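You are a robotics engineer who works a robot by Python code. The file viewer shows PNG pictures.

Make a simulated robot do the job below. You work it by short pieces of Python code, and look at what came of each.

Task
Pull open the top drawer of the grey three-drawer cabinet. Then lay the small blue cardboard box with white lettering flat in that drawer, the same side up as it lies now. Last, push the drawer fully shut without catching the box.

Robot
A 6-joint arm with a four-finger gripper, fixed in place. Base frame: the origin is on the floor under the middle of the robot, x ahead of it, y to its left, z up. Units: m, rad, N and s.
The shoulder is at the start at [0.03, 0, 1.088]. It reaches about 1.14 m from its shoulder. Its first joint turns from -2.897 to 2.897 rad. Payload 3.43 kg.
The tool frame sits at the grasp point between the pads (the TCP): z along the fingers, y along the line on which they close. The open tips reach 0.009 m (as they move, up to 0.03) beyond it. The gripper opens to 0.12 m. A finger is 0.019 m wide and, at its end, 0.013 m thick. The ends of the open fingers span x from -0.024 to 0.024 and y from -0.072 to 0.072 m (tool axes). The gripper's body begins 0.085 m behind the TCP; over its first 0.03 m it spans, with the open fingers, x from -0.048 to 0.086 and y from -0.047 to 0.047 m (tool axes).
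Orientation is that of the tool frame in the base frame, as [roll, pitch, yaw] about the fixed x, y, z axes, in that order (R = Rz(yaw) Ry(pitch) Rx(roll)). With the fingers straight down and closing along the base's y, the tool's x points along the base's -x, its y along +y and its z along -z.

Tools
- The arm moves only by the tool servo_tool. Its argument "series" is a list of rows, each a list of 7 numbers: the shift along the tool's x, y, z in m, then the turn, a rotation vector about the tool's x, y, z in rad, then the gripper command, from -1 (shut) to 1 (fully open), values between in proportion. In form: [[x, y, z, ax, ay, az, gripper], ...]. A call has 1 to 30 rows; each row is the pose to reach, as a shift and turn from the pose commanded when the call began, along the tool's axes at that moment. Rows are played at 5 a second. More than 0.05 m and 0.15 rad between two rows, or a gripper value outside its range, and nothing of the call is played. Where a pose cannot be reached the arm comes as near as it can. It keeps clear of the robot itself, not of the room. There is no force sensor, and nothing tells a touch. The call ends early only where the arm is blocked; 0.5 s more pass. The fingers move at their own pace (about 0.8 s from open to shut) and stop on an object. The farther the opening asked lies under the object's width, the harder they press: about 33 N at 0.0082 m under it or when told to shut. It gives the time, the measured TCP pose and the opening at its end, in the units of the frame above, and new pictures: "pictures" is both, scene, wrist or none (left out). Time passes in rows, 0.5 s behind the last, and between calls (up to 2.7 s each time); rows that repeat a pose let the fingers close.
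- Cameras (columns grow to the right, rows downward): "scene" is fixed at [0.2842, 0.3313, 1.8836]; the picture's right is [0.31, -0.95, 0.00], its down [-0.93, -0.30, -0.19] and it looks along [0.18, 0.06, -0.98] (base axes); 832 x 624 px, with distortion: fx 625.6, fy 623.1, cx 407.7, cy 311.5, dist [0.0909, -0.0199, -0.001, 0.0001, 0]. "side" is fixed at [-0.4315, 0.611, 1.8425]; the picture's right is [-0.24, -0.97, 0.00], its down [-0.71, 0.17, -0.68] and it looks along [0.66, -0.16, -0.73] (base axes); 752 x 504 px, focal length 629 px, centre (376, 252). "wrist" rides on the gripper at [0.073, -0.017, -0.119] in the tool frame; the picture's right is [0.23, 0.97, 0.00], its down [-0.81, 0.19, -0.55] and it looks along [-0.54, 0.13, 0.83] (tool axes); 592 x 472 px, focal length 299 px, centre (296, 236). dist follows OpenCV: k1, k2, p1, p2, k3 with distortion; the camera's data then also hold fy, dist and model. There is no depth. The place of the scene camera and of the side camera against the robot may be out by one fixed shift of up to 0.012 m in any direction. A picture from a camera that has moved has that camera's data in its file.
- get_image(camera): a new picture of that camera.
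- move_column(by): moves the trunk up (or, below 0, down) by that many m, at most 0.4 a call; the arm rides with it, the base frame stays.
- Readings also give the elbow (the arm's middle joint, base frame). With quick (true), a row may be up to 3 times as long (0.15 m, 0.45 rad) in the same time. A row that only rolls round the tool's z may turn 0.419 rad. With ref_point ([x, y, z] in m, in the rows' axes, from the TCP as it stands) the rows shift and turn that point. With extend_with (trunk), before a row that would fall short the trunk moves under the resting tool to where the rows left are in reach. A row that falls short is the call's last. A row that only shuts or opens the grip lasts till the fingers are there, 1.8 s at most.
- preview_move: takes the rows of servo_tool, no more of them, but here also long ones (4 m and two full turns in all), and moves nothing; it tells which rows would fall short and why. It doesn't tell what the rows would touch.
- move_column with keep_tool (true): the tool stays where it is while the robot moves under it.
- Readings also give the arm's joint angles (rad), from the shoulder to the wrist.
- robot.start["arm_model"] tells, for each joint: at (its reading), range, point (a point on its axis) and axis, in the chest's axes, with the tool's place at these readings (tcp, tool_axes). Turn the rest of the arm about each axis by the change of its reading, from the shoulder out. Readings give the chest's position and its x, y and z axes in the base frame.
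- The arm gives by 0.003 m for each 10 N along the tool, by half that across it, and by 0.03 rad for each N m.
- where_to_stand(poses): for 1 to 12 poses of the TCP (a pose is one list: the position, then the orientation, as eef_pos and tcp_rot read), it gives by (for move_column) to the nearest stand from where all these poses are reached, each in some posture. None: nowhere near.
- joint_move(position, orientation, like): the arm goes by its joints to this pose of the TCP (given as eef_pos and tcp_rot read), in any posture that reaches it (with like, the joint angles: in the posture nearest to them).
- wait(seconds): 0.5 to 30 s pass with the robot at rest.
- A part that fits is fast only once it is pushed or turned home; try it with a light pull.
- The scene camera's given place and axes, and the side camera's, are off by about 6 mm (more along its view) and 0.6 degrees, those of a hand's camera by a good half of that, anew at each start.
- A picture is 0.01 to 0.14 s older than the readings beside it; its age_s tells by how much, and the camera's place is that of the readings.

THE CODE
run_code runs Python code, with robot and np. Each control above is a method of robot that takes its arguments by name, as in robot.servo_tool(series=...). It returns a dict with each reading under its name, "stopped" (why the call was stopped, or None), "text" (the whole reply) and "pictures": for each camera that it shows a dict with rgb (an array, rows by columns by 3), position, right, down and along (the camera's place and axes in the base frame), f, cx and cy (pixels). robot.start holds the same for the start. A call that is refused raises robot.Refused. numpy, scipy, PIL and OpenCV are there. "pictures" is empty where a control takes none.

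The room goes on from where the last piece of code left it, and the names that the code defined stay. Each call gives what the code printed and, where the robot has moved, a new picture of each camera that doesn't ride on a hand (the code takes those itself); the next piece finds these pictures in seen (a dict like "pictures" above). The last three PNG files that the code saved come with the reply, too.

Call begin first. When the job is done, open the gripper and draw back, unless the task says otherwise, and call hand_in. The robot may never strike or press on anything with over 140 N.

Request:
begin()

```text
The code runs in /workdir/runs/start0.
time: 0.0
eef_pos: [0.1549, 0.4218, 1.0668]
tcp_rot: [-3.139, -0.002, -3.141]
finger_gap: 0.1195
joint angles: [-1.286, 0.012, 0.0, 2.098, 0.0, 1.569, 1.286]
elbow: [0.0326, 0.0039, 1.5036]
trunk travel left (down, up): [-0.075, 0.465]
chest position: [0.0016, 0.0016, 1.0885]
chest axes: [[1.0, 0.0004, -0.0008], [-0.0004, 1.0, -0.0021], [0.0008, 0.0021, 1.0]]
at 0 s; pictures: scene, side
```

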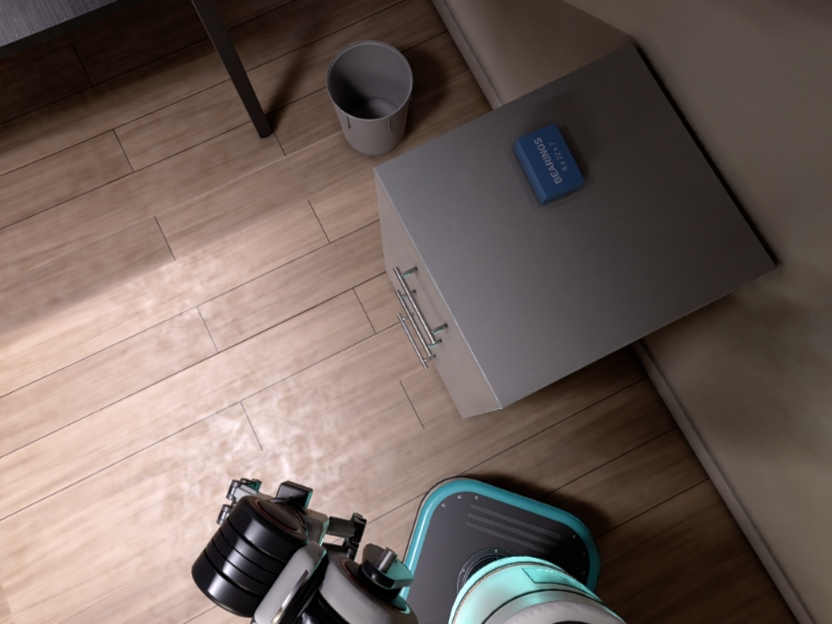

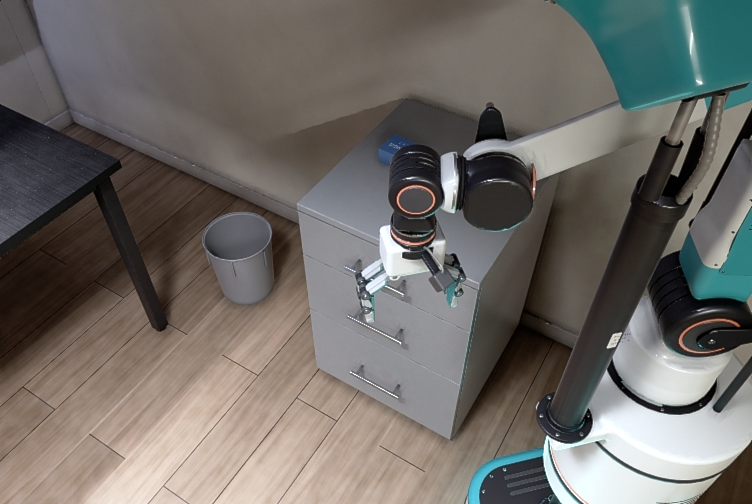

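```python
import pprint
s=robot.start
for k,v in s.items():
    if k!='pictures': print(k, v)
for c,p in s['pictures'].items():
    print(c,{k:v for k,v in p.items() if k!='rgb'})
r=robot.get_image(camera='wrist')
print(r.keys())
p=r['pictures']['wrist']
print({k:v for k,v in p.items() if k!='rgb'})
from PIL import Image
Image.fromarray(p['rgb']).save('w.png')
Image.fromarray(s['pictures']['scene']['rgb']).crop((340,0,832,450)).resize((1476,1350),Image.LANCZOS).save('a.png')
Image.fromarray(s['pictures']['side']['rgb']).crop((270,70,590,460)).resize((960,1170),Image.LANCZOS).save('b.png')
```

```text
stopped None
text time: 0.0
eef_pos: [0.1549, 0.4218, 1.0668]
tcp_rot: [-3.139, -0.002, -3.141]
finger_gap: 0.1195
joint angles: [-1.286, 0.012, 0.0, 2.098, 0.0, 1.569, 1.286]
elbow: [0.0326, 0.0039, 1.5036]
trunk travel left (down, up): [-0.075, 0.465]
chest position: [0.0016, 0.0016, 1.0885]
chest axes: [[1.0, 0.0004, -0.0008], [-0.0004, 1.0, -0.0021], [0.0008, 0.0021, 1.0]]
time 0.0
eef_pos [0.1549, 0.4218, 1.0668]
tcp_rot [-3.139, -0.002, -3.141]
finger_gap 0.1195
joint angles [-1.286, 0.012, 0.0, 2.098, 0.0, 1.569, 1.286]
elbow [0.0326, 0.0039, 1.5036]
trunk travel left (down, up) [-0.075, 0.465]
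chest position [0.0016, 0.0016, 1.0885]
chest axes [[1.0, 0.0004, -0.0008], [-0.0004, 1.0, -0.0021], [0.0008, 0.0021, 1.0]]
arm_model {'at': [-1.28578, 0.01239, 0.0, 2.09823, 0.00017, 1.56975, 1.28543], 'range': [[-2.86234, 2.86234], [-0.90757, 1.46608], [0.0, 0.0], [0.48869, 2.9147], [-2.86234, 2.86234], [-2.00713, 2.00713], [-3.00197, 3.00197]], 'point': [[0.0293, -0.0019, -0.1742], [0.0291, -0.0022, 0.0008], [0.0295, -0.001, 0.1255], [0.0303, 0.0019, 0.4167], [0.1237, 0.3207, 0.2242], [0.1518, 0.4167, 0.2244], [0.1519, 0.4169, 0.1594]], 'axis': [[0.0008, 0.0021, -1.0], [0.0, 0.0, 0.0], [0.0, 0.0, 0.0], [0.0, 0.0, 0.0], [0.2812, 0.9597, 0.0022], [-0.9597, 0.2812, 0.0], [0.0009, 0.0032, -1.0]], 'slides': [False, False, False, False, False, False, False], 'tcp': [0.152, 0.4174, -0.0186], 'tool_axes': [[-1.0, -0.0004, -0.0009], [-0.0003, 1.0, 0.0032], [0.0009, 0.0032, -1.0]]}
scene {'position': array([0.2842, 0.3313, 1.8836]), 'right': array([ 0.3105, -0.9506,  0.    ]), 'down': array([-0.9328, -0.3047, -0.1924]), 'along': array([ 0.1829,  0.0597, -0.9813]), 'f': 625.6, 'cx': 407.7, 'cy': 311.5, 'fy': 623.1, 'dist': array([ 0.0909, -0.0199, -0.001 ,  0.0001,  0.    ]), 'model': 'radial', 'age_s': 0.051}
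wrist {'position': array([0.0806, 0.4044, 1.1863]), 'right': array([-2.311e-01,  9.730e-01, -9.000e-04]), 'down': array([0.8108, 0.1932, 0.5526]), 'along': array([ 0.5378,  0.127 , -0.8335]), 'f': 298.8, 'cx': 296.0, 'cy': 236.0, 'age_s': 0.031}
side {'position': array([-0.4315,  0.611 ,  1.8425]), 'right': array([-0.2359, -0.9718,  0.    ]), 'down': array([-0.7093,  0.1722, -0.6835]), 'along': array([ 0.6642, -0.1613, -0.7299]), 'f': 629.4, 'cx': 376.0, 'cy': 252.0, 'age_s': 0.066}
dict_keys(['stopped', 'text', 'taken', 'pictures'])
{'position': array([0.0806, 0.4044, 1.1863]), 'right': array([-2.311e-01,  9.730e-01, -9.000e-04]), 'down': array([0.8108, 0.1932, 0.5526]), 'along': array([ 0.5378,  0.127 , -0.8335]), 'f': 298.8, 'cx': 296.0, 'cy': 236.0, 'age_s': 0.031}
at 0 s; pictures: w.png, a.png, b.png
```

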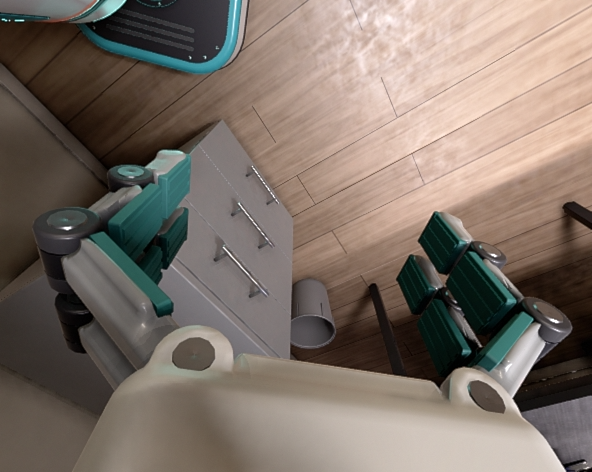

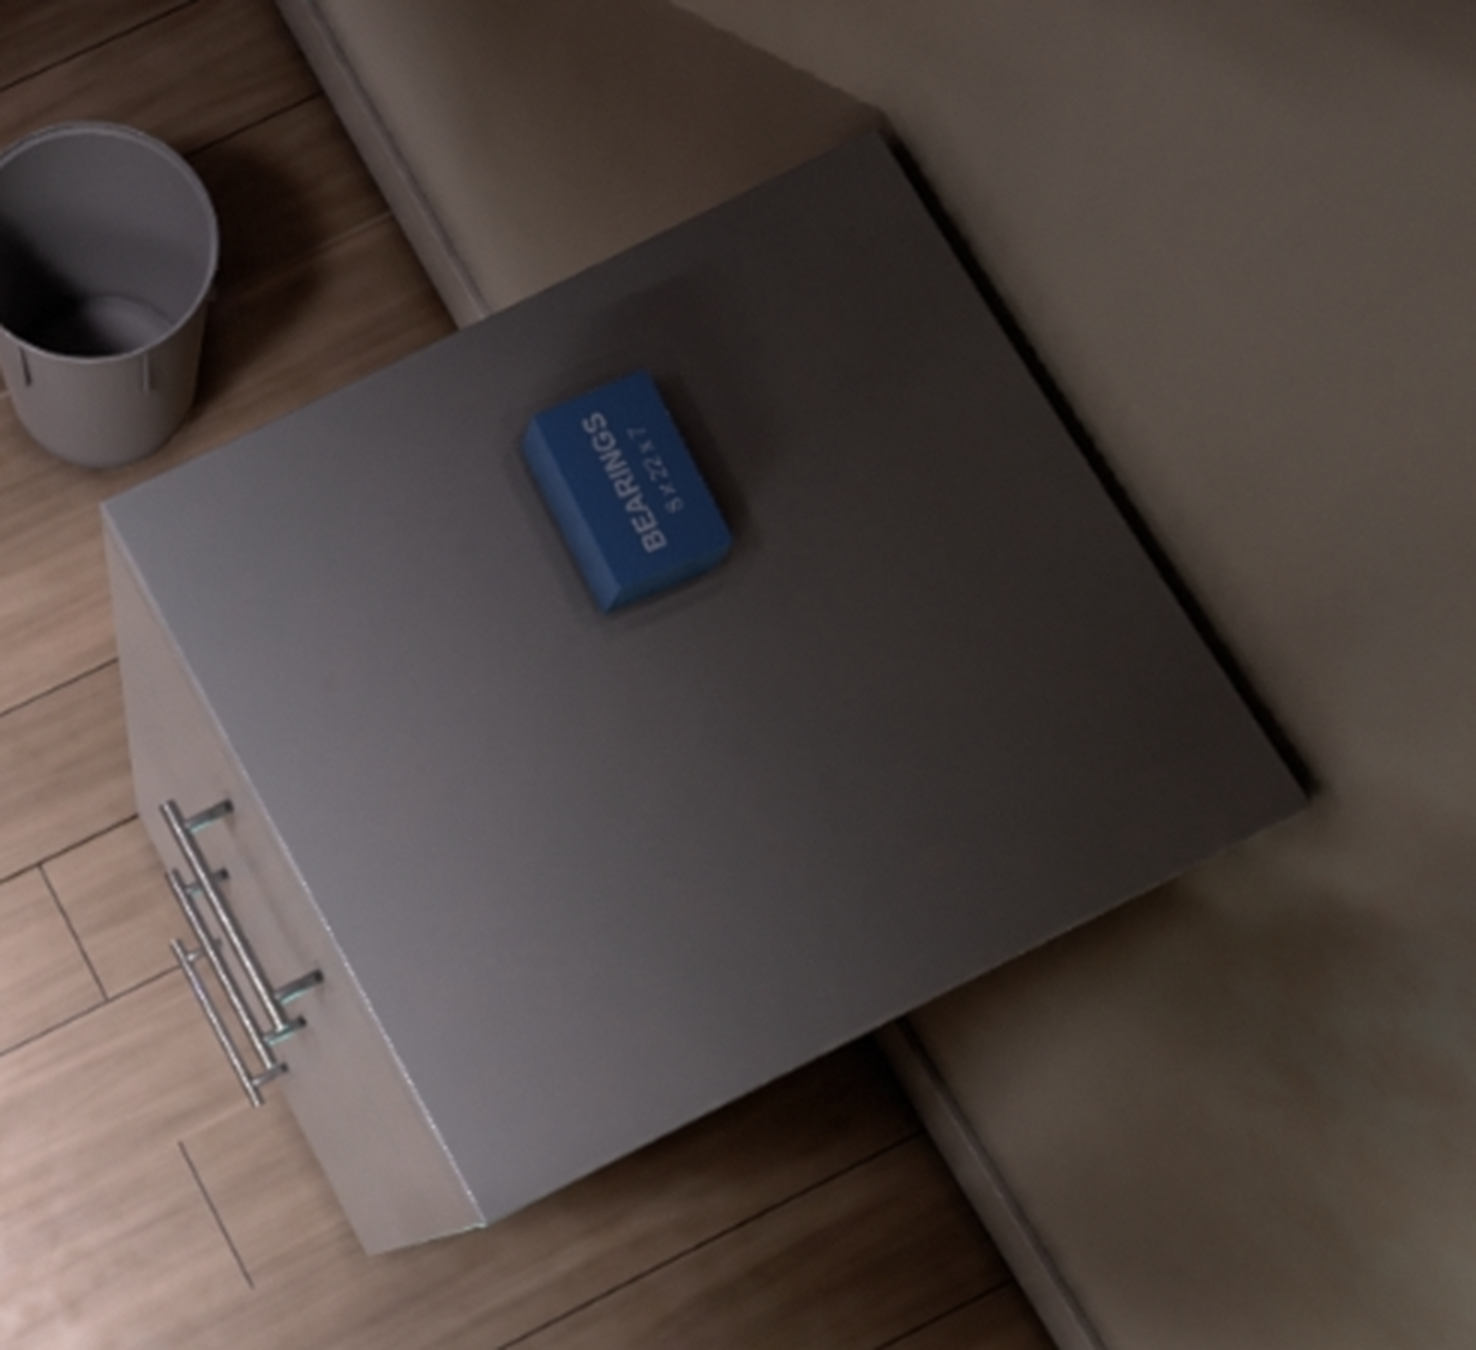

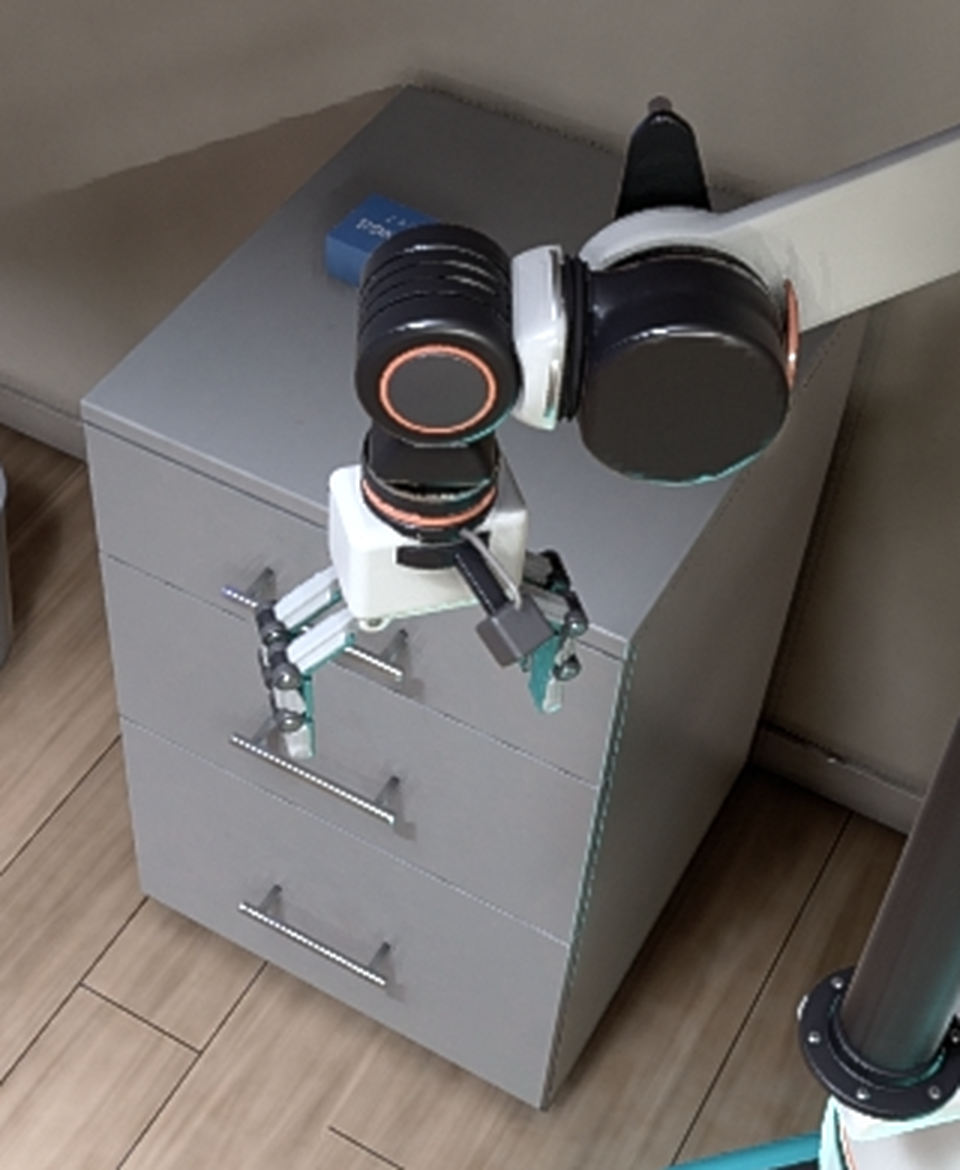

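```python
import cv2
from scipy.spatial.transform import Rotation as Rot
from PIL import Image, ImageDraw
def ray(p,uv):
    K=np.array([[p['f'],0,p['cx']],[0,p.get('fy',p['f']),p['cy']],[0,0,1.]])
    d=p.get('dist',None)
    if d is not None:
        x,y=cv2.undistortPoints(np.array([[uv]],float),K,np.array(d,float))[0,0]
    else:
        x,y=(uv[0]-p['cx'])/p['f'],(uv[1]-p['cy'])/p['f']
    v=x*np.array(p['right'])+y*np.array(p['down'])+np.array(p['along'])
    return np.array(p['position']),v/np.linalg.norm(v)
def proj(p,X):
    X=np.atleast_2d(np.array(X,float))-p['position']
    c=np.stack([X@p['right'],X@p['down'],X@p['along']],1)
    K=np.array([[p['f'],0,p['cx']],[0,p.get('fy',p['f']),p['cy']],[0,0,1.]])
    d=p.get('dist',np.zeros(5))
    return cv2.projectPoints(c,np.zeros(3),np.zeros(3),K,np.array(d,float))[0][:,0]
def tri(*obs):
    A=np.zeros((3,3));b=np.zeros(3);R=[]
    for p,uv in obs:
        o,v=ray(p,uv);M=np.eye(3)-np.outer(v,v);A+=M;b+=M@o;R.append((M,o))
    X=np.linalg.solve(A,b)
    return X.round(4),[round(float(np.linalg.norm(M@(X-o))),4) for M,o in R]
def onz(p,uv,z):
    o,v=ray(p,uv);return o+v*(z-o[2])/v[2]
def crop(p,box,k,name):
    im=Image.fromarray(p['rgb']).crop(box);im=im.resize((im.width*k,im.height*k),Image.BICUBIC);im.save(name);return im
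S0=s['pictures']['scene'];D0=s['pictures']['side'];W0=s['pictures']['wrist']
a=lambda x,y:(340+(x+.5)/3-.5,(y+.5)/3-.5)
b=lambda x,y:(270+(x+.5)/3-.5,70+(y+.5)/3-.5)
print('far front',tri((S0,a(102,503)),(D0,b(82,403))))
print('near front',tri((S0,a(486,1226)),(D0,b(628,641))))
print('far back',tri((S0,a(880,128)),(D0,b(407,87))))
print('near front bottom',tri((S0,a(370,1254)),(D0,b(543,1108))))
print('h1 far',tri((S0,a(167,803)),(D0,b(224,592)),(W0,(268,294))))
print('h1 near',tri((S0,a(282,1030)),(D0,b(402,676)),(W0,(222,245))))
print('h1 far',tri((S0,a(167,803)),(D0,b(224,592))))
print('h1 near',tri((S0,a(282,1030)),(D0,b(402,676))))
print('h3 far',tri((S0,a(176,941)),(D0,b(240,905))))
print('h3 near',tri((S0,a(258,1104)),(D0,b(385,983))))
print('post far',tri((S0,a(231,805)),(D0,b(270,571))))
print('post near',tri((S0,a(320,975)),(D0,b(404,633))))
print('box',tri((S0,a(535,415)),(D0,b(326,233))),tri((S0,a(648,370)),(D0,b(372,196))),tri((S0,a(522,444)),(D0,b(328,274))))
```

```text
far front (array([0.7212, 0.5353, 0.8014]), [0.0056, 0.0056])
near front (array([0.3738, 0.1894, 0.8016]), [0.0033, 0.0033])
far back (array([1.1125, 0.1508, 0.791 ]), [0.0042, 0.0042])
near front bottom (array([0.374 , 0.1909, 0.0809]), [0.006, 0.006])
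h1 far (array([0.5819, 0.4513, 0.6881]), [0.0041, 0.0088, 0.0078])
h1 near (array([0.4607, 0.3343, 0.6931]), [0.0035, 0.0079, 0.0065])
h1 far (array([0.5791, 0.4494, 0.7011]), [0.0045, 0.0045])
h1 near (array([0.4597, 0.3328, 0.7017]), [0.0046, 0.0046])
h3 far (array([0.5767, 0.4502, 0.2392]), [0.0037, 0.0037])
h3 near (array([0.4598, 0.3347, 0.2386]), [0.0051, 0.0051])
post far (array([0.5898, 0.4089, 0.7045]), [0.0047, 0.0047])
post near (array([0.5008, 0.3202, 0.7031]), [0.0049, 0.0049])
box (array([0.8343, 0.3021, 0.8462]), [0.0047, 0.0047]) (array([0.8866, 0.2469, 0.8376]), [0.0041, 0.0041]) (array([0.8376, 0.3014, 0.7995]), [0.0067, 0.0067])
at 0 s; pictures: none, as the robot has not moved
```

```python
state={'r':s}
def pose(r=None):
    r=r or state['r']
    return np.array(r['eef_pos'],float),Rot.from_euler('xyz',r['tcp_rot'])
cmd={'p':pose()[0],'R':pose()[1],'g':1.0}
def mkrows(wps,p0,R0,g0,step=0.03,astep=0.10):
    rows=[];pp,RR,gg=p0,R0,g0
    for (p1,R1,g1) in wps:
        p1=np.array(p1,float);rv=(RR.inv()*R1).as_rotvec()
        n=max(1,int(np.ceil(max(np.linalg.norm(p1-pp)/step,np.linalg.norm(rv)/astep))))
        for i in range(1,n+1):
            t=i/n;p=pp+(p1-pp)*t;R=RR*Rot.from_rotvec(rv*t)
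            rows.append((p,R,g1))
        pp,RR,gg=p1,R1,g1
    return rows
def rel(rows,p0,R0):
    return [[float(v) for v in list(R0.inv().apply(p-p0))+list((R0.inv()*R).as_rotvec())+[g]] for p,R,g in rows]
def show(r):
    print('pos',r['eef_pos'],'rot',r['tcp_rot'],'gap',r['finger_gap'],'q',r['joint angles'],'trunk',r['trunk travel left (down, up)'],'stopped',r['stopped'])
def go(p=None,R=None,g=None,step=0.03,astep=0.10,pics='wrist',hold=0):
    p=cmd['p'] if p is None else np.array(p,float);R=cmd['R'] if R is None else R;g=cmd['g'] if g is None else g
    rows=mkrows([(p,R,g)],cmd['p'],cmd['R'],cmd['g'],step,astep)
    rows+= [rows[-1]]*hold
    while rows:
        ch,rows=rows[:30],rows[30:]
        r=robot.servo_tool(series=rel(ch,cmd['p'],cmd['R']),pictures=pics)
        state['r']=r
        if r['stopped']:
            print(r['text']);cmd['p'],cmd['R']=pose(r);cmd['g']=g;break
        cmd['p'],cmd['R'],cmd['g']=ch[-1]
    show(r)
    pm,Rm=pose(r);print('err',(pm-p).round(4),np.round((Rm*R.inv()).as_rotvec(),4))
    return r
def prev(wps):
    rows=[(np.array(p,float),R,cmd['g']) for p,R in wps]
    r=robot.preview_move(series=rel(rows,cmd['p'],cmd['R']));print(r['text']);return r
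def frame(z,x):
    z=np.array(z,float);z/=np.linalg.norm(z);x=np.array(x,float);x=x-z*(x@z);x/=np.linalg.norm(x)
    return Rot.from_matrix(np.stack([x,np.cross(z,x),z],1))
ang=np.radians(44.9);U=np.array([np.cos(ang),np.sin(ang),0]);N=np.array([-np.sin(ang),np.cos(ang),0]);Z=np.array([0,0,1.])
H=np.array([0.5194,0.391,0.70])
def Rh(tilt,sg=-1):
    t=np.radians(tilt);return frame(-N*np.cos(t)-Z*np.sin(t),sg*U)
print('desk leg',tri((S0,(264,137)),(D0,(160,330))),'desk corner',onz(D0,(119,162),0.74),onz(D0,(0,250),0.74))
for tilt in (0,15,30,45,55):
    print('--- tilt',tilt)
    R=Rh(tilt)
    prev([(H+N*0.1+Z*0.1,R),(H,R)]+[(H+N*d,R) for d in (0.1,0.15,0.2,0.25,0.3,0.35)])
```

```text
desk leg (array([1.0135, 1.0384, 0.0535]), [0.0024, 0.0024]) desk corner [1.07174729 0.97878917 0.74      ] [0.79167058 1.24532683 0.74      ]
--- tilt 0
would fall short: row 1, 2, 3, 4, 5, 6, 7, 8 (row 1: the arm would meet the robot's body; short by 0.399 m and 1.71 rad; no clear posture reaches the last pose from here; with extend_with the robot looks for a place from which the rows are in reach)
--- tilt 15
would fall short: row 1, 2, 3, 4, 5, 6, 7, 8 (row 1: the arm would meet the robot's body; short by 0.398 m and 1.501 rad; no clear posture reaches the last pose from here; it does with the tool turned by [0.367, 0.367, 0.0] rad about the base axes; with extend_with the robot looks for a place from which the rows are in reach)
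--- tilt 30
would fall short: row 1, 2, 3, 4, 5, 6, 7, 8 (row 1: the arm would meet the robot's body; short by 0.398 m and 1.274 rad; no clear posture reaches the last pose from here; it does with the tool turned by [0.192, 0.192, 0.0] rad about the base axes; with extend_with the robot looks for a place from which the rows are in reach)
--- tilt 45
would fall short: row 1, 2, 3, 4, 5, 6, 7, 8 (row 1: the arm would meet the robot's body; short by 0.398 m and 1.1 rad; another posture of the arm reaches the last pose; with extend_with the robot looks for a place from which the rows are in reach)
--- tilt 55
would fall short: row 1, 2, 3, 4, 5, 6, 7, 8 (row 1: the arm would meet the robot's body; short by 0.398 m and 0.977 rad; another posture of the arm reaches the last pose; with extend_with the robot looks for a place from which the rows are in reach)
at 0 s; pictures: scene, side
```

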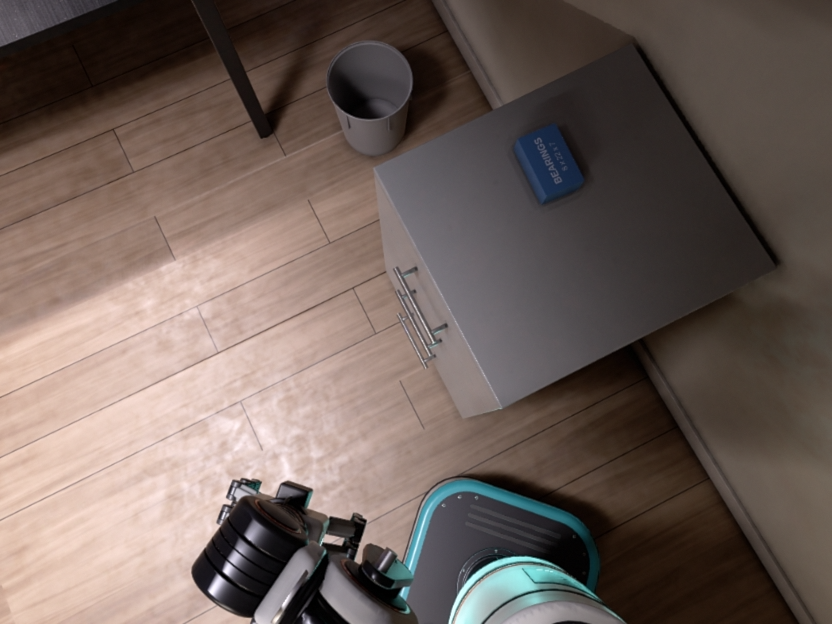

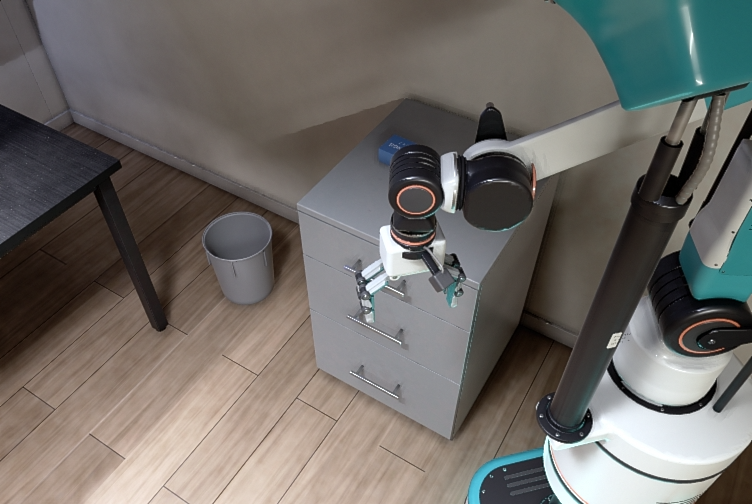

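```python
Rd=frame(-Z,-U)
prev([(np.array([0.3,0.55,1.067]),cmd['R']),(np.array([0.45,0.55,1.067]),Rd)])
def P(p,R): return [float(v) for v in list(p)+list(R.as_euler('xyz'))]
for tilt in (0,15,30,40,45,55):
    R=Rh(tilt)
    for d in (0,0.15,0.2,0.25,0.3):
        print(tilt,d,robot.where_to_stand(poses=[P(H+N*d,R)])['text'])
```

```text
would fall short: row 1, 2 (row 1: the arm would meet the robot's body; short by 0.193 m and 0.0 rad; another posture of the arm reaches the last pose; with extend_with the robot looks for a place from which the rows are in reach)
0 0 by: None
0 0.15 by: None
0 0.2 by: None
0 0.25 by: None
0 0.3 by: None
15 0 by: None
15 0.15 by: None
15 0.2 by: None
15 0.25 by: None
15 0.3 by: None
30 0 by: 0.0
30 0.15 by: 0.0
30 0.2 by: 0.0
30 0.25 by: None
30 0.3 by: None
40 0 by: 0.0
40 0.15 by: 0.0
40 0.2 by: 0.0
40 0.25 by: 0.0
40 0.3 by: 0.0
45 0 by: 0.0
45 0.15 by: 0.0
45 0.2 by: 0.0
45 0.25 by: 0.0
45 0.3 by: 0.0
55 0 by: 0.0
55 0.15 by: 0.0
55 0.2 by: 0.0
55 0.25 by: 0.0
55 0.3 by: 0.0
at 0 s; pictures: scene, side
```

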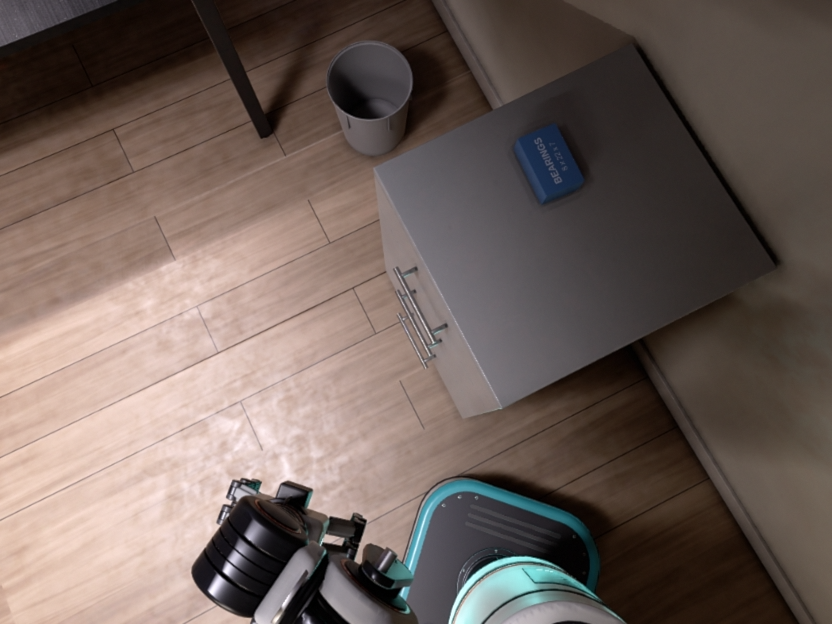

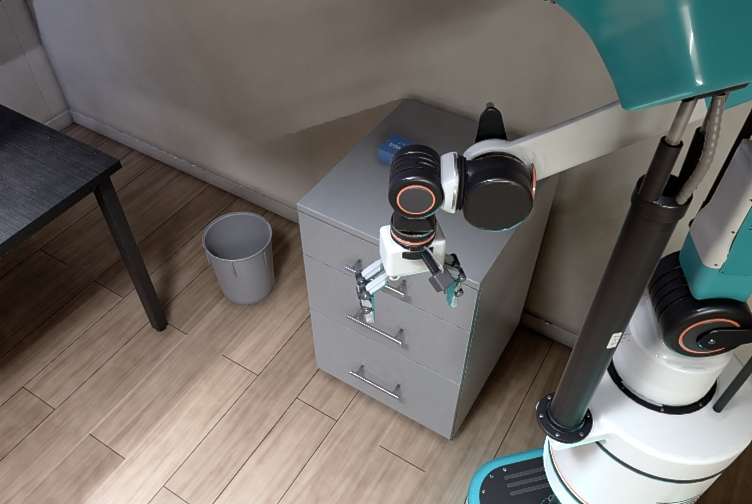

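```python
for d in ([.03,0,0],[-.03,0,0],[0,.03,0],[0,-.03,0],[0,0,.03],[0,0,-.03],[0,0,0],[0.02,0.04,-0.02],[0,.15,0],[0,.15,-.15],[0,0,-.15]):
    print(d,end=' ');prev([(cmd['p']+np.array(d),cmd['R'])])
```

```text
[0.03, 0, 0] every row is in reach
[-0.03, 0, 0] would fall short: row 1 (row 1: the arm would meet the robot's body; short by 0.028 m and 0.0 rad; no clear posture reaches the last pose from here; it does with the tool turned by [0.0, 0.262, 0.0] rad about the base axes; with extend_with the robot looks for a place from which the rows are in reach)
[0, 0.03, 0] would fall short: row 1 (row 1: the arm would meet the robot's body; short by 0.03 m and 0.0 rad; the last pose is in reach with the trunk moved by 0.25 m; with extend_with the robot looks for a place from which the rows are in reach)
[0, -0.03, 0] every row is in reach
[0, 0, 0.03] would fall short: row 1 (row 1: the arm would meet the robot's body; short by 0.029 m and 0.0 rad; the last pose is in reach with the trunk moved by 0.05 m; with extend_with the robot looks for a place from which the rows are in reach)
[0, 0, -0.03] every row is in reach
[0, 0, 0] every row is in reach
[0.02, 0.04, -0.02] would fall short: row 1 (row 1: the arm would meet the robot's body; short by 0.048 m and 0.0 rad; the last pose is in reach with the trunk moved by 0.25 m; with extend_with the robot looks for a place from which the rows are in reach)
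[0, 0.15, 0] would fall short: row 1 (row 1: the arm would meet the robot's body; short by 0.15 m and 0.0 rad; the last pose is in reach with the trunk moved by 0.2 m; with extend_with the robot looks for a place from which the rows are in reach)
[0, 0.15, -0.15] would fall short: row 1 (row 1: the arm would meet the robot's body; short by 0.211 m and 0.0 rad; the last pose is in reach with the trunk moved by 0.05 m; with extend_with the robot looks for a place from which the rows are in reach)
[0, 0, -0.15] would fall short: row 1 (row 1: the arm would meet the robot's body; short by 0.112 m and 0.0 rad; the last pose is in reach with the trunk moved by 0.1 m; with extend_with the robot looks for a place from which the rows are in reach)
at 0 s; pictures: scene, side
```

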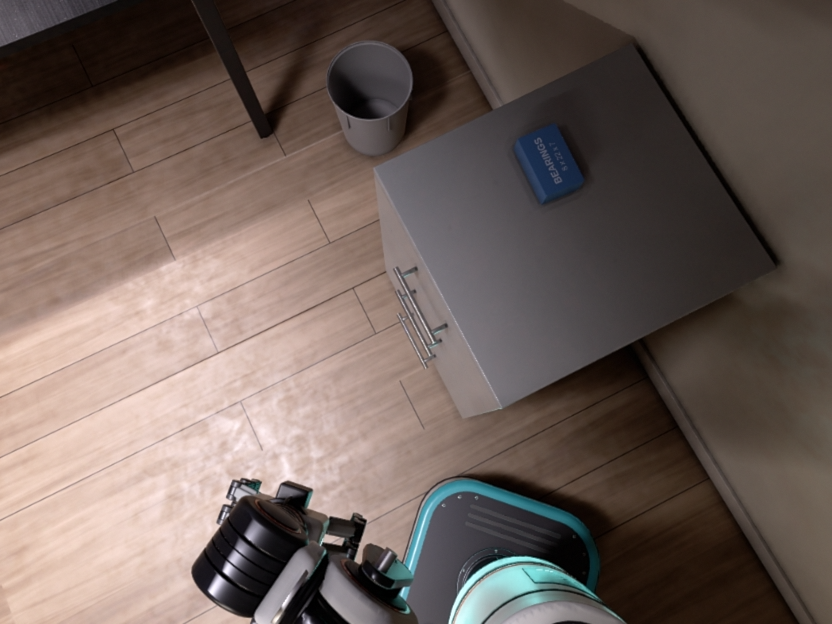

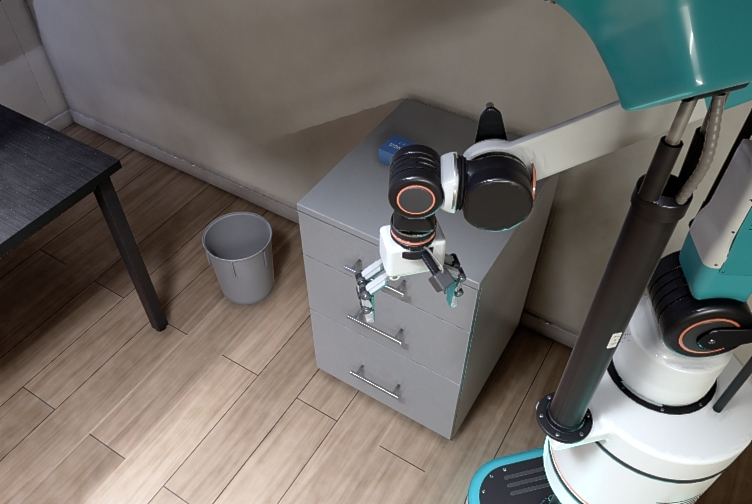

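```python
pre=[(np.array([0.30,0.38,1.067]),cmd['R']),(np.array([0.45,0.42,1.067]),Rd)]
prev(pre)
for tilt in (30,35,40,45,55):
  for sg in (-1,1):
    print('--- tilt',tilt,sg)
    R=Rh(tilt,sg)
    prev(pre+[(H+N*0.08+Z*0.2,R),(H+N*0.08+Z*0.08,R),(H,R)]+[(H+N*d,R) for d in (0.1,0.15,0.2,0.25,0.3,0.35)])
```

```text
would fall short: row 2 (row 2: the arm would meet the robot's body; short by 0.092 m and 0.454 rad; the last pose is in reach with the trunk moved by 0.05 m; with extend_with the robot looks for a place from which the rows are in reach)
--- tilt 30 -1
would fall short: row 2, 3, 4, 5, 6, 7, 8, 9, 10, 11 (row 2: the arm would meet the robot's body; short by 0.092 m and 0.454 rad; no clear posture reaches the last pose from here; it does with the tool turned by [0.192, 0.192, 0.0] rad about the base axes; with extend_with the robot looks for a place from which the rows are in reach)
--- tilt 30 1
would fall short: row 2, 3, 4, 5, 6, 7, 8, 9, 10, 11 (row 2: the arm would meet the robot's body; short by 0.092 m and 0.454 rad; no clear posture reaches the last pose from here; it does with the tool turned by [0.192, 0.192, 0.0] rad about the base axes; with extend_with the robot looks for a place from which the rows are in reach)
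--- tilt 35 -1
would fall short: row 2, 3, 4, 5, 6, 7, 8, 9, 10, 11 (row 2: the arm would meet the robot's body; short by 0.092 m and 0.454 rad; no clear posture reaches the last pose from here; it does with the tool turned by [0.192, 0.192, 0.0] rad about the base axes; with extend_with the robot looks for a place from which the rows are in reach)
--- tilt 35 1
would fall short: row 2, 3, 4, 5, 6, 7, 8, 9, 10, 11 (row 2: the arm would meet the robot's body; short by 0.092 m and 0.454 rad; no clear posture reaches the last pose from here; it does with the tool turned by [0.192, 0.192, 0.0] rad about the base axes; with extend_with the robot looks for a place from which the rows are in reach)
--- tilt 40 -1
would fall short: row 2, 3, 4, 5, 6, 7, 8, 9, 10, 11 (row 2: the arm would meet the robot's body; short by 0.092 m and 0.454 rad; no clear posture reaches the last pose from here; it does with the tool turned by [0.192, 0.192, 0.0] rad about the base axes; with extend_with the robot looks for a place from which the rows are in reach)
--- tilt 40 1
would fall short: row 2, 3, 4, 5, 6, 7, 8, 9, 10, 11 (row 2: the arm would meet the robot's body; short by 0.092 m and 0.454 rad; no clear posture reaches the last pose from here; it does with the tool turned by [0.192, 0.192, 0.0] rad about the base axes; with extend_with the robot looks for a place from which the rows are in reach)
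--- tilt 45 -1
would fall short: row 2, 3, 4, 5, 6, 7, 8, 9, 10, 11 (row 2: the arm would meet the robot's body; short by 0.092 m and 0.454 rad; another posture of the arm reaches the last pose; with extend_with the robot looks for a place from which the rows are in reach)
--- tilt 45 1
would fall short: row 2, 3, 4, 5, 6, 7, 8, 9, 10, 11 (row 2: the arm would meet the robot's body; short by 0.092 m and 0.454 rad; another posture of the arm reaches the last pose; with extend_with the robot looks for a place from which the rows are in reach)
--- tilt 55 -1
would fall short: row 2, 3, 4, 5, 6, 7, 8, 9, 10, 11 (row 2: the arm would meet the robot's body; short by 0.092 m and 0.454 rad; another posture of the arm reaches the last pose; with extend_with the robot looks for a place from which the rows are in reach)
--- tilt 55 1
would fall short: row 2, 3, 4, 5, 6, 7, 8, 9, 10, 11 (row 2: the arm would meet the robot's body; short by 0.092 m and 0.454 rad; another posture of the arm reaches the last pose; with extend_with the robot looks for a place from which the rows are in reach)
at 0 s; pictures: scene, side
```

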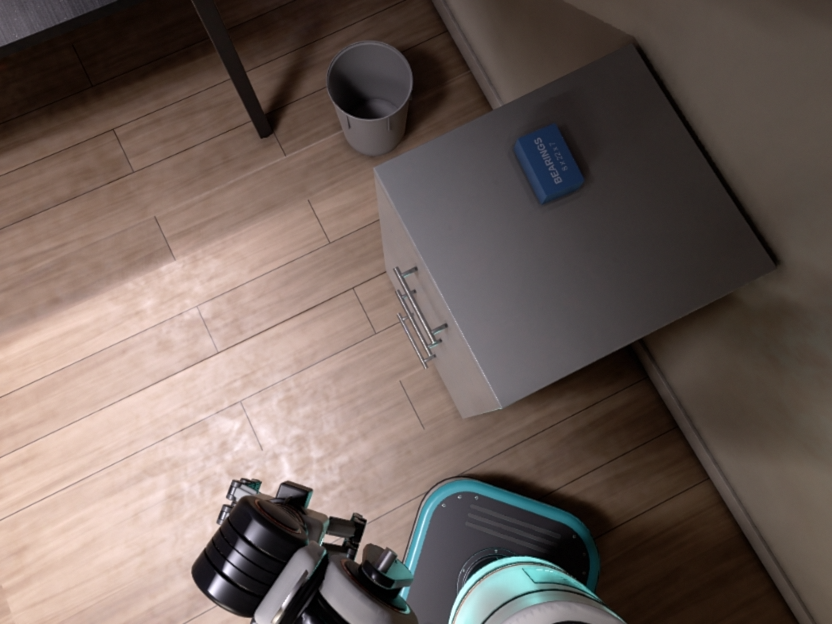

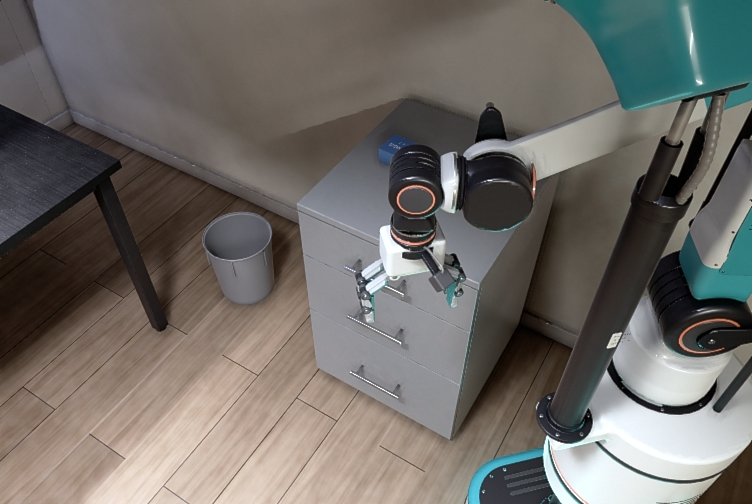

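```python
import time,re
t0=time.time()
R0=cmd['R']
for az in (30,50,65,75,85):
    print('az',az)
    for z in (1.1,1.0,0.9,0.8,0.7):
        out=[]
        for rad in (0.4,0.5,0.6,0.7,0.8):
            p=np.array([0.03+rad*np.cos(np.radians(az)),rad*np.sin(np.radians(az)),z])
            out.append(robot.where_to_stand(poses=[P(p,R0)])['text'].replace('by: ',''))
        print(z,out)
    if time.time()-t0>100: break
print(time.time()-t0)
```

```text
az 30
1.1 ['0.0', '0.0', '0.0', '0.1', '0.2']
1.0 ['0.0', '0.0', '0.0', '0.0', '0.1']
0.9 ['0.0', '0.0', '0.0', '0.0', '0.0']
0.8 ['None', '0.0', '0.0', '0.0', '0.0']
0.7 ['None', 'None', '0.0', '0.0', '0.0']
az 50
1.1 ['0.0', '0.0', '0.1', '0.1', '0.2']
1.0 ['0.0', '0.1', '0.0', '0.0', '0.1']
0.9 ['None', '0.0', '0.0', '0.0', '0.0']
0.8 ['None', '0.0', '0.0', '0.0', '0.0']
0.7 ['None', 'None', '0.0', '0.0', '0.0']
az 65
1.1 ['0.0', '0.3', '0.2', '0.1', '0.2']
1.0 ['0.0', '0.2', '0.1', '0.0', '0.1']
0.9 ['None', '0.1', '0.0', '0.0', '0.0']
0.8 ['None', '0.0', '0.0', '0.0', '0.0']
0.7 ['None', 'None', '0.0', '0.0', '0.0']
az 75
1.1 ['0.0', '0.3', '0.2', '0.1', '0.2']
1.0 ['0.0', '0.2', '0.1', '0.0', '0.1']
0.9 ['None', '0.1', '0.0', '0.0', '0.0']
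0.8 ['None', '0.0', '0.0', '0.0', '0.0']
0.7 ['None', 'None', '0.0', '0.0', '0.0']
az 85
1.1 ['None', 'None', '0.3', '0.2', '0.2']
1.0 ['None', 'None', '0.2', '0.1', '0.1']
0.9 ['None', 'None', '0.1', '0.0', '0.0']
0.8 ['None', 'None', '0.0', '0.0', '0.0']
0.7 ['None', 'None', '0.0', '0.0', '0.0']
15.313616514205933
at 0 s; pictures: scene, side
```

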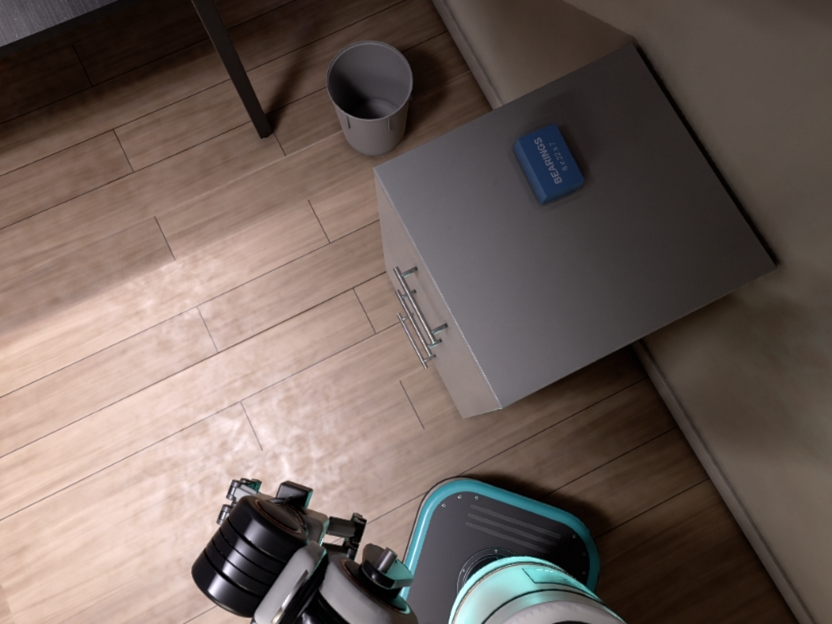

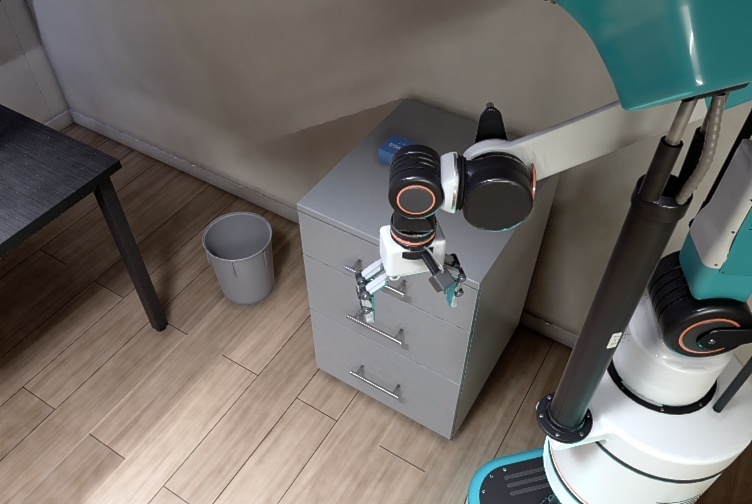

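```python
for uv in [(535,415),(648,370),(733,541),(620,587)]:
    print(onz(S0,a(*uv),0.842).round(4))
for uv in [(522,444),(607,612),(724,568)]:
    print(onz(S0,a(*uv),0.80).round(4))
pre=[(np.array([0.37,0.28,1.05]),cmd['R']),(np.array([0.55,0.30,0.98]),Rd)]
prev(pre)
for tilt in (30,35,40,45,55):
  for sg in (-1,1):
    print('--- tilt',tilt,sg)
    R=Rh(tilt,sg)
    prev(pre+[(np.array([0.52,0.42,0.92]),R),(H+N*0.08+Z*0.08,R),(H,R)]+[(H+N*d,R) for d in (0.1,0.15,0.2,0.25,0.3,0.35)])
```

```text
[0.8387 0.3063 0.842 ]
[0.8859 0.251  0.842 ]
[0.7977 0.1745 0.842 ]
[0.7508 0.2289 0.842 ]
[0.8404 0.3075 0.8   ]
[0.7519 0.2278 0.8   ]
[0.8001 0.1687 0.8   ]
every row is in reach
--- tilt 30 -1
would fall short: row 9, 10, 11 (row 9: joint 2, 5 at its end (1 is at the shoulder); short by 0.027 m and 0.017 rad; no clear posture reaches the last pose from here; it does with the tool turned by [0.192, 0.192, 0.0] rad about the base axes; with extend_with the robot looks for a place from which the rows are in reach)
--- tilt 30 1
would fall short: row 3, 4, 5, 6, 7, 8, 9, 10, 11 (row 3: joint 6 at its end (1 is at the shoulder); short by 0.013 m and 0.297 rad; no clear posture reaches the last pose from here; it does with the tool turned by [0.192, 0.192, 0.0] rad about the base axes; with extend_with the robot looks for a place from which the rows are in reach)
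--- tilt 35 -1
would fall short: row 10, 11 (row 10: joint 5 at its end (1 is at the shoulder); short by 0.032 m and 0.017 rad; no clear posture reaches the last pose from here; it does with the tool turned by [0.192, 0.192, 0.0] rad about the base axes; with extend_with the robot looks for a place from which the rows are in reach)
--- tilt 35 1
would fall short: row 3, 4, 5, 6, 7, 8, 9, 10, 11 (row 3: joint 6 at its end (1 is at the shoulder); short by 0.013 m and 0.297 rad; no clear posture reaches the last pose from here; it does with the tool turned by [0.192, 0.192, 0.0] rad about the base axes; with extend_with the robot looks for a place from which the rows are in reach)
--- tilt 40 -1
would fall short: row 11 (row 11: joint 2, 5 at its end (1 is at the shoulder); short by 0.015 m and 0.035 rad; no clear posture reaches the last pose from here; it does with the tool turned by [0.192, 0.192, 0.0] rad about the base axes; with extend_with the robot looks for a place from which the rows are in reach)
--- tilt 40 1
would fall short: row 3, 4, 5, 6, 7, 8, 9, 10, 11 (row 3: joint 6 at its end (1 is at the shoulder); short by 0.013 m and 0.279 rad; no clear posture reaches the last pose from here; it does with the tool turned by [0.192, 0.192, 0.0] rad about the base axes; with extend_with the robot looks for a place from which the rows are in reach)
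--- tilt 45 -1
every row is in reach
--- tilt 45 1
would fall short: row 3, 4, 5, 6, 7, 8, 9, 10, 11 (row 3: joint 6 at its end (1 is at the shoulder); short by 0.013 m and 0.279 rad; another posture of the arm reaches the last pose; with extend_with the robot looks for a place from which the rows are in reach)
--- tilt 55 -1
every row is in reach
--- tilt 55 1
would fall short: row 3, 4, 5, 6, 7, 8, 9, 10, 11 (row 3: joint 6 at its end (1 is at the shoulder); short by 0.011 m and 0.262 rad; another posture of the arm reaches the last pose; with extend_with the robot looks for a place from which the rows are in reach)
at 0 s; pictures: scene, side
```

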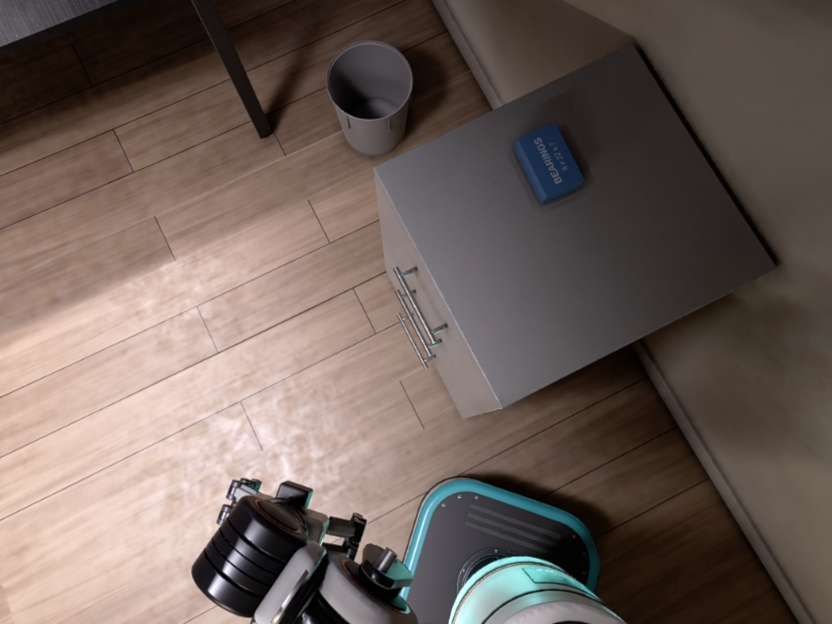

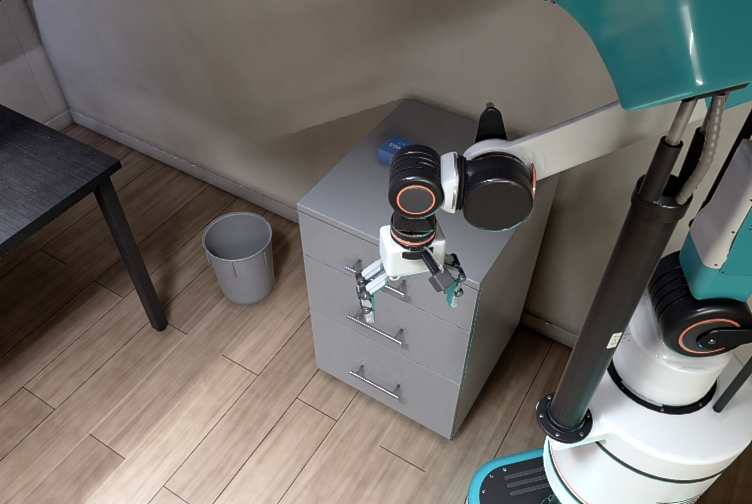

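```python
go([0.37,0.28,1.05],pics='none',step=0.04)
r=go([0.55,0.30,0.98],Rd,step=0.04);W1=r['pictures']['wrist']
crop(W1,(0,0,592,472),2,'w1.png')
prev([(np.array([0.76,0.20,0.94]),Rd),(np.array([0.818,0.24,0.90]),Rd),(np.array([0.818,0.24,0.82]),Rd)])
```

```text
pos [0.3695, 0.2796, 1.0526] rot [-3.139, -0.004, -3.141] gap 0.1195 q [-0.689, 0.031, 0.0, 2.136, 0.0, 1.571, 0.689] trunk [-0.075, 0.465] stopped None
err [-0.0005 -0.0004  0.0026] [-0.     0.002  0.   ]
pos [0.5458, 0.299, 0.9819] rot [3.137, 0.002, -2.358] gap 0.1195 q [-0.522, 0.468, 0.0, 2.222, 0.005, 1.567, -0.262] trunk [-0.075, 0.465] stopped None
err [-0.0042 -0.001   0.0019] [ 0.0047  0.0018 -0.0001]
every row is in reach
at 5 s; pictures: scene, side, w1.png
```

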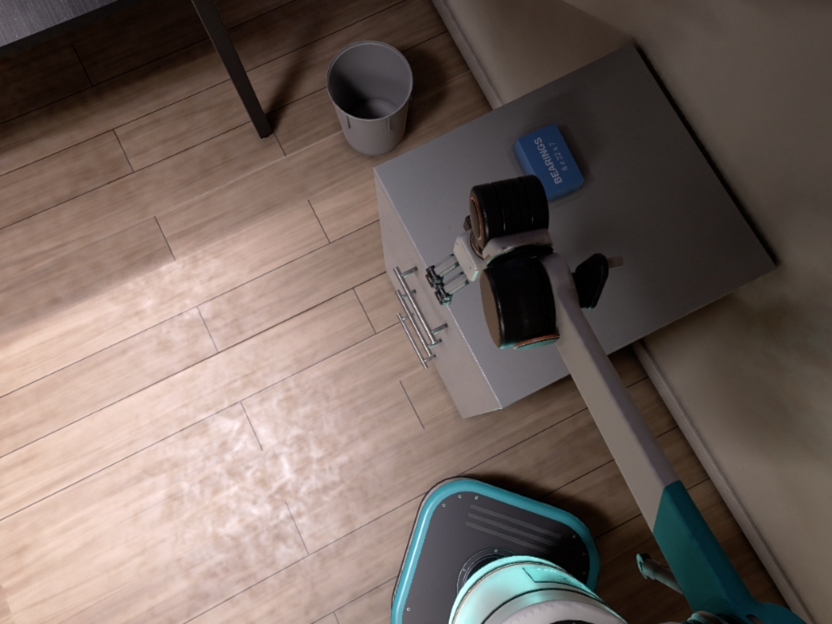

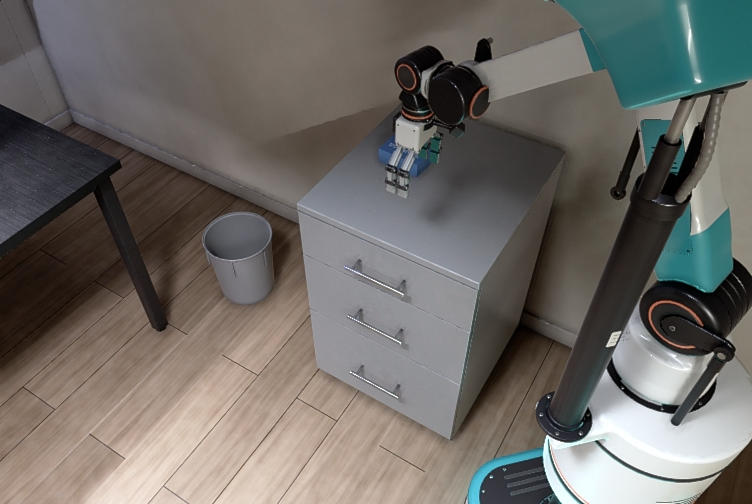

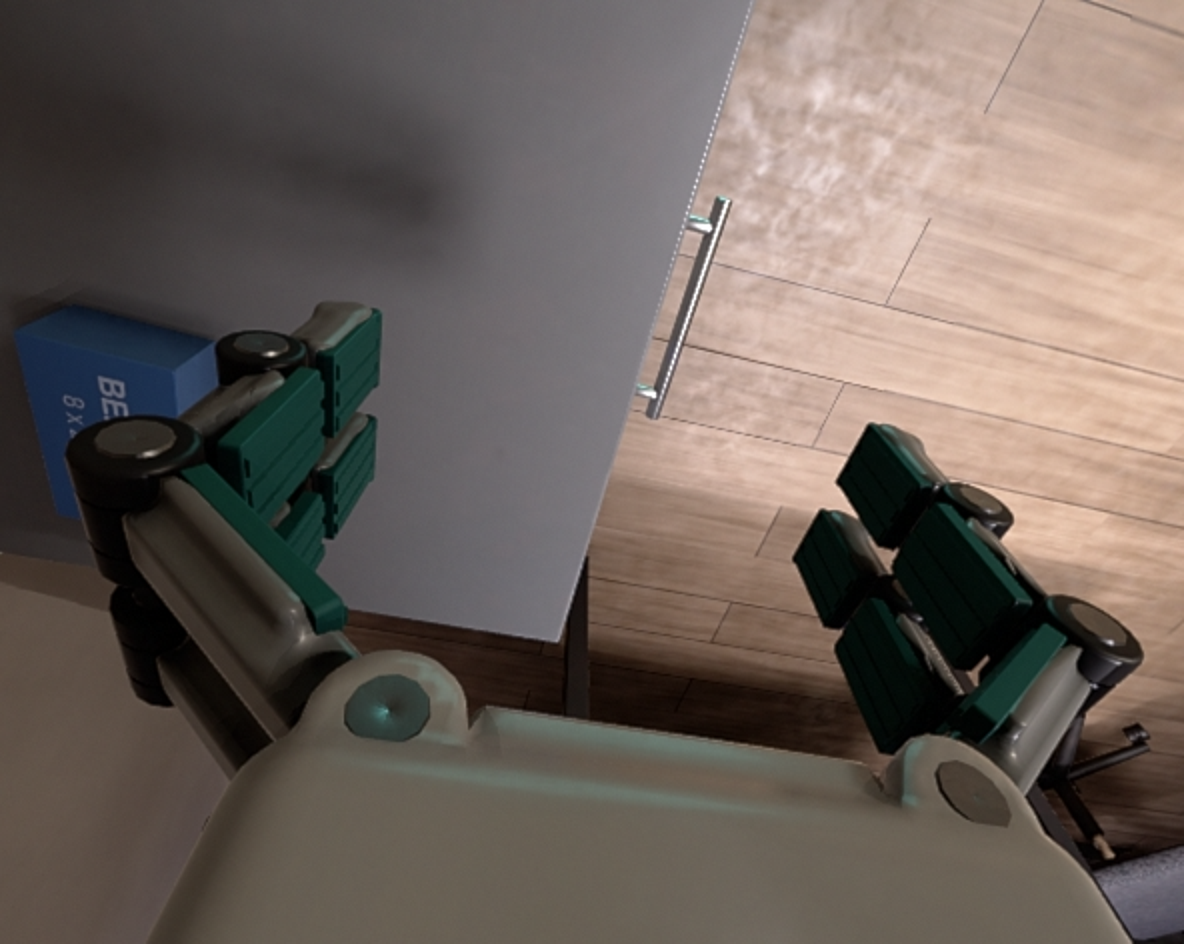

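```python
def snap(name=None,w=0.6):
    r=robot.wait(seconds=w);state['r']=r
    p=robot.get_image(camera='wrist')['pictures']['wrist'];p['pose']=pose(r)
    pm,Rm=pose(r);print('settled',pm,'err',(pm-cmd['p']).round(4),np.round((Rm*cmd['R'].inv()).as_rotvec(),4),'gap',r['finger_gap'])
    if name: crop(p,(0,0,592,472),2,name)
    return p
W1=snap('w1.png')
R40=Rh(40);zt=R40.apply([0,0,1])
go([0.50,0.42,0.92],R40,pics='none')
go(H-zt*0.16-U*0.03,R40,pics='none');W2=snap('w2.png')
go(H-zt*0.09,R40,pics='none');W3=snap('w3.png')
```

```text
settled [0.5468 0.2991 0.9812] err [-0.0032 -0.0009  0.0012] [ 0.0047  0.0004 -0.0041] gap 0.1195
pos [0.4981, 0.4195, 0.9195] rot [-2.267, 0.004, -2.36] gap 0.1195 q [-1.023, 0.803, 0.0, 2.457, -0.859, 1.751, 0.162] trunk [-0.075, 0.465] stopped None
err [-0.0019 -0.0005 -0.0005] [ 0.0015 -0.0042 -0.0021]
pos [0.4085, 0.4571, 0.8057] rot [-2.267, 0.004, -2.36] gap 0.1195 q [-1.175, 1.025, 0.0, 2.656, -0.834, 1.862, 0.264] trunk [-0.075, 0.465] stopped None
err [-0.0031  0.0005  0.0029] [ 0.0015 -0.0042 -0.0021]
settled [0.4089 0.4573 0.8059] err [-0.0027  0.0007  0.0031] [ 0.0022  0.0008 -0.0031] gap 0.1195
pos [0.4687, 0.4415, 0.7597] rot [-2.271, 0.001, -2.361] gap 0.1195 q [-1.079, 1.134, 0.0, 2.684, -0.848, 1.792, 0.199] trunk [-0.075, 0.465] stopped None
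err [-0.002   0.0017  0.0018] [ 0.0022  0.0008 -0.0031]
settled [0.4681 0.4417 0.7588] err [-0.0026  0.0019  0.0009] [ 0.0022  0.0008 -0.0031] gap 0.1195
at 12 s; pictures: scene, side, w1.png, w2.png, w3.png
```

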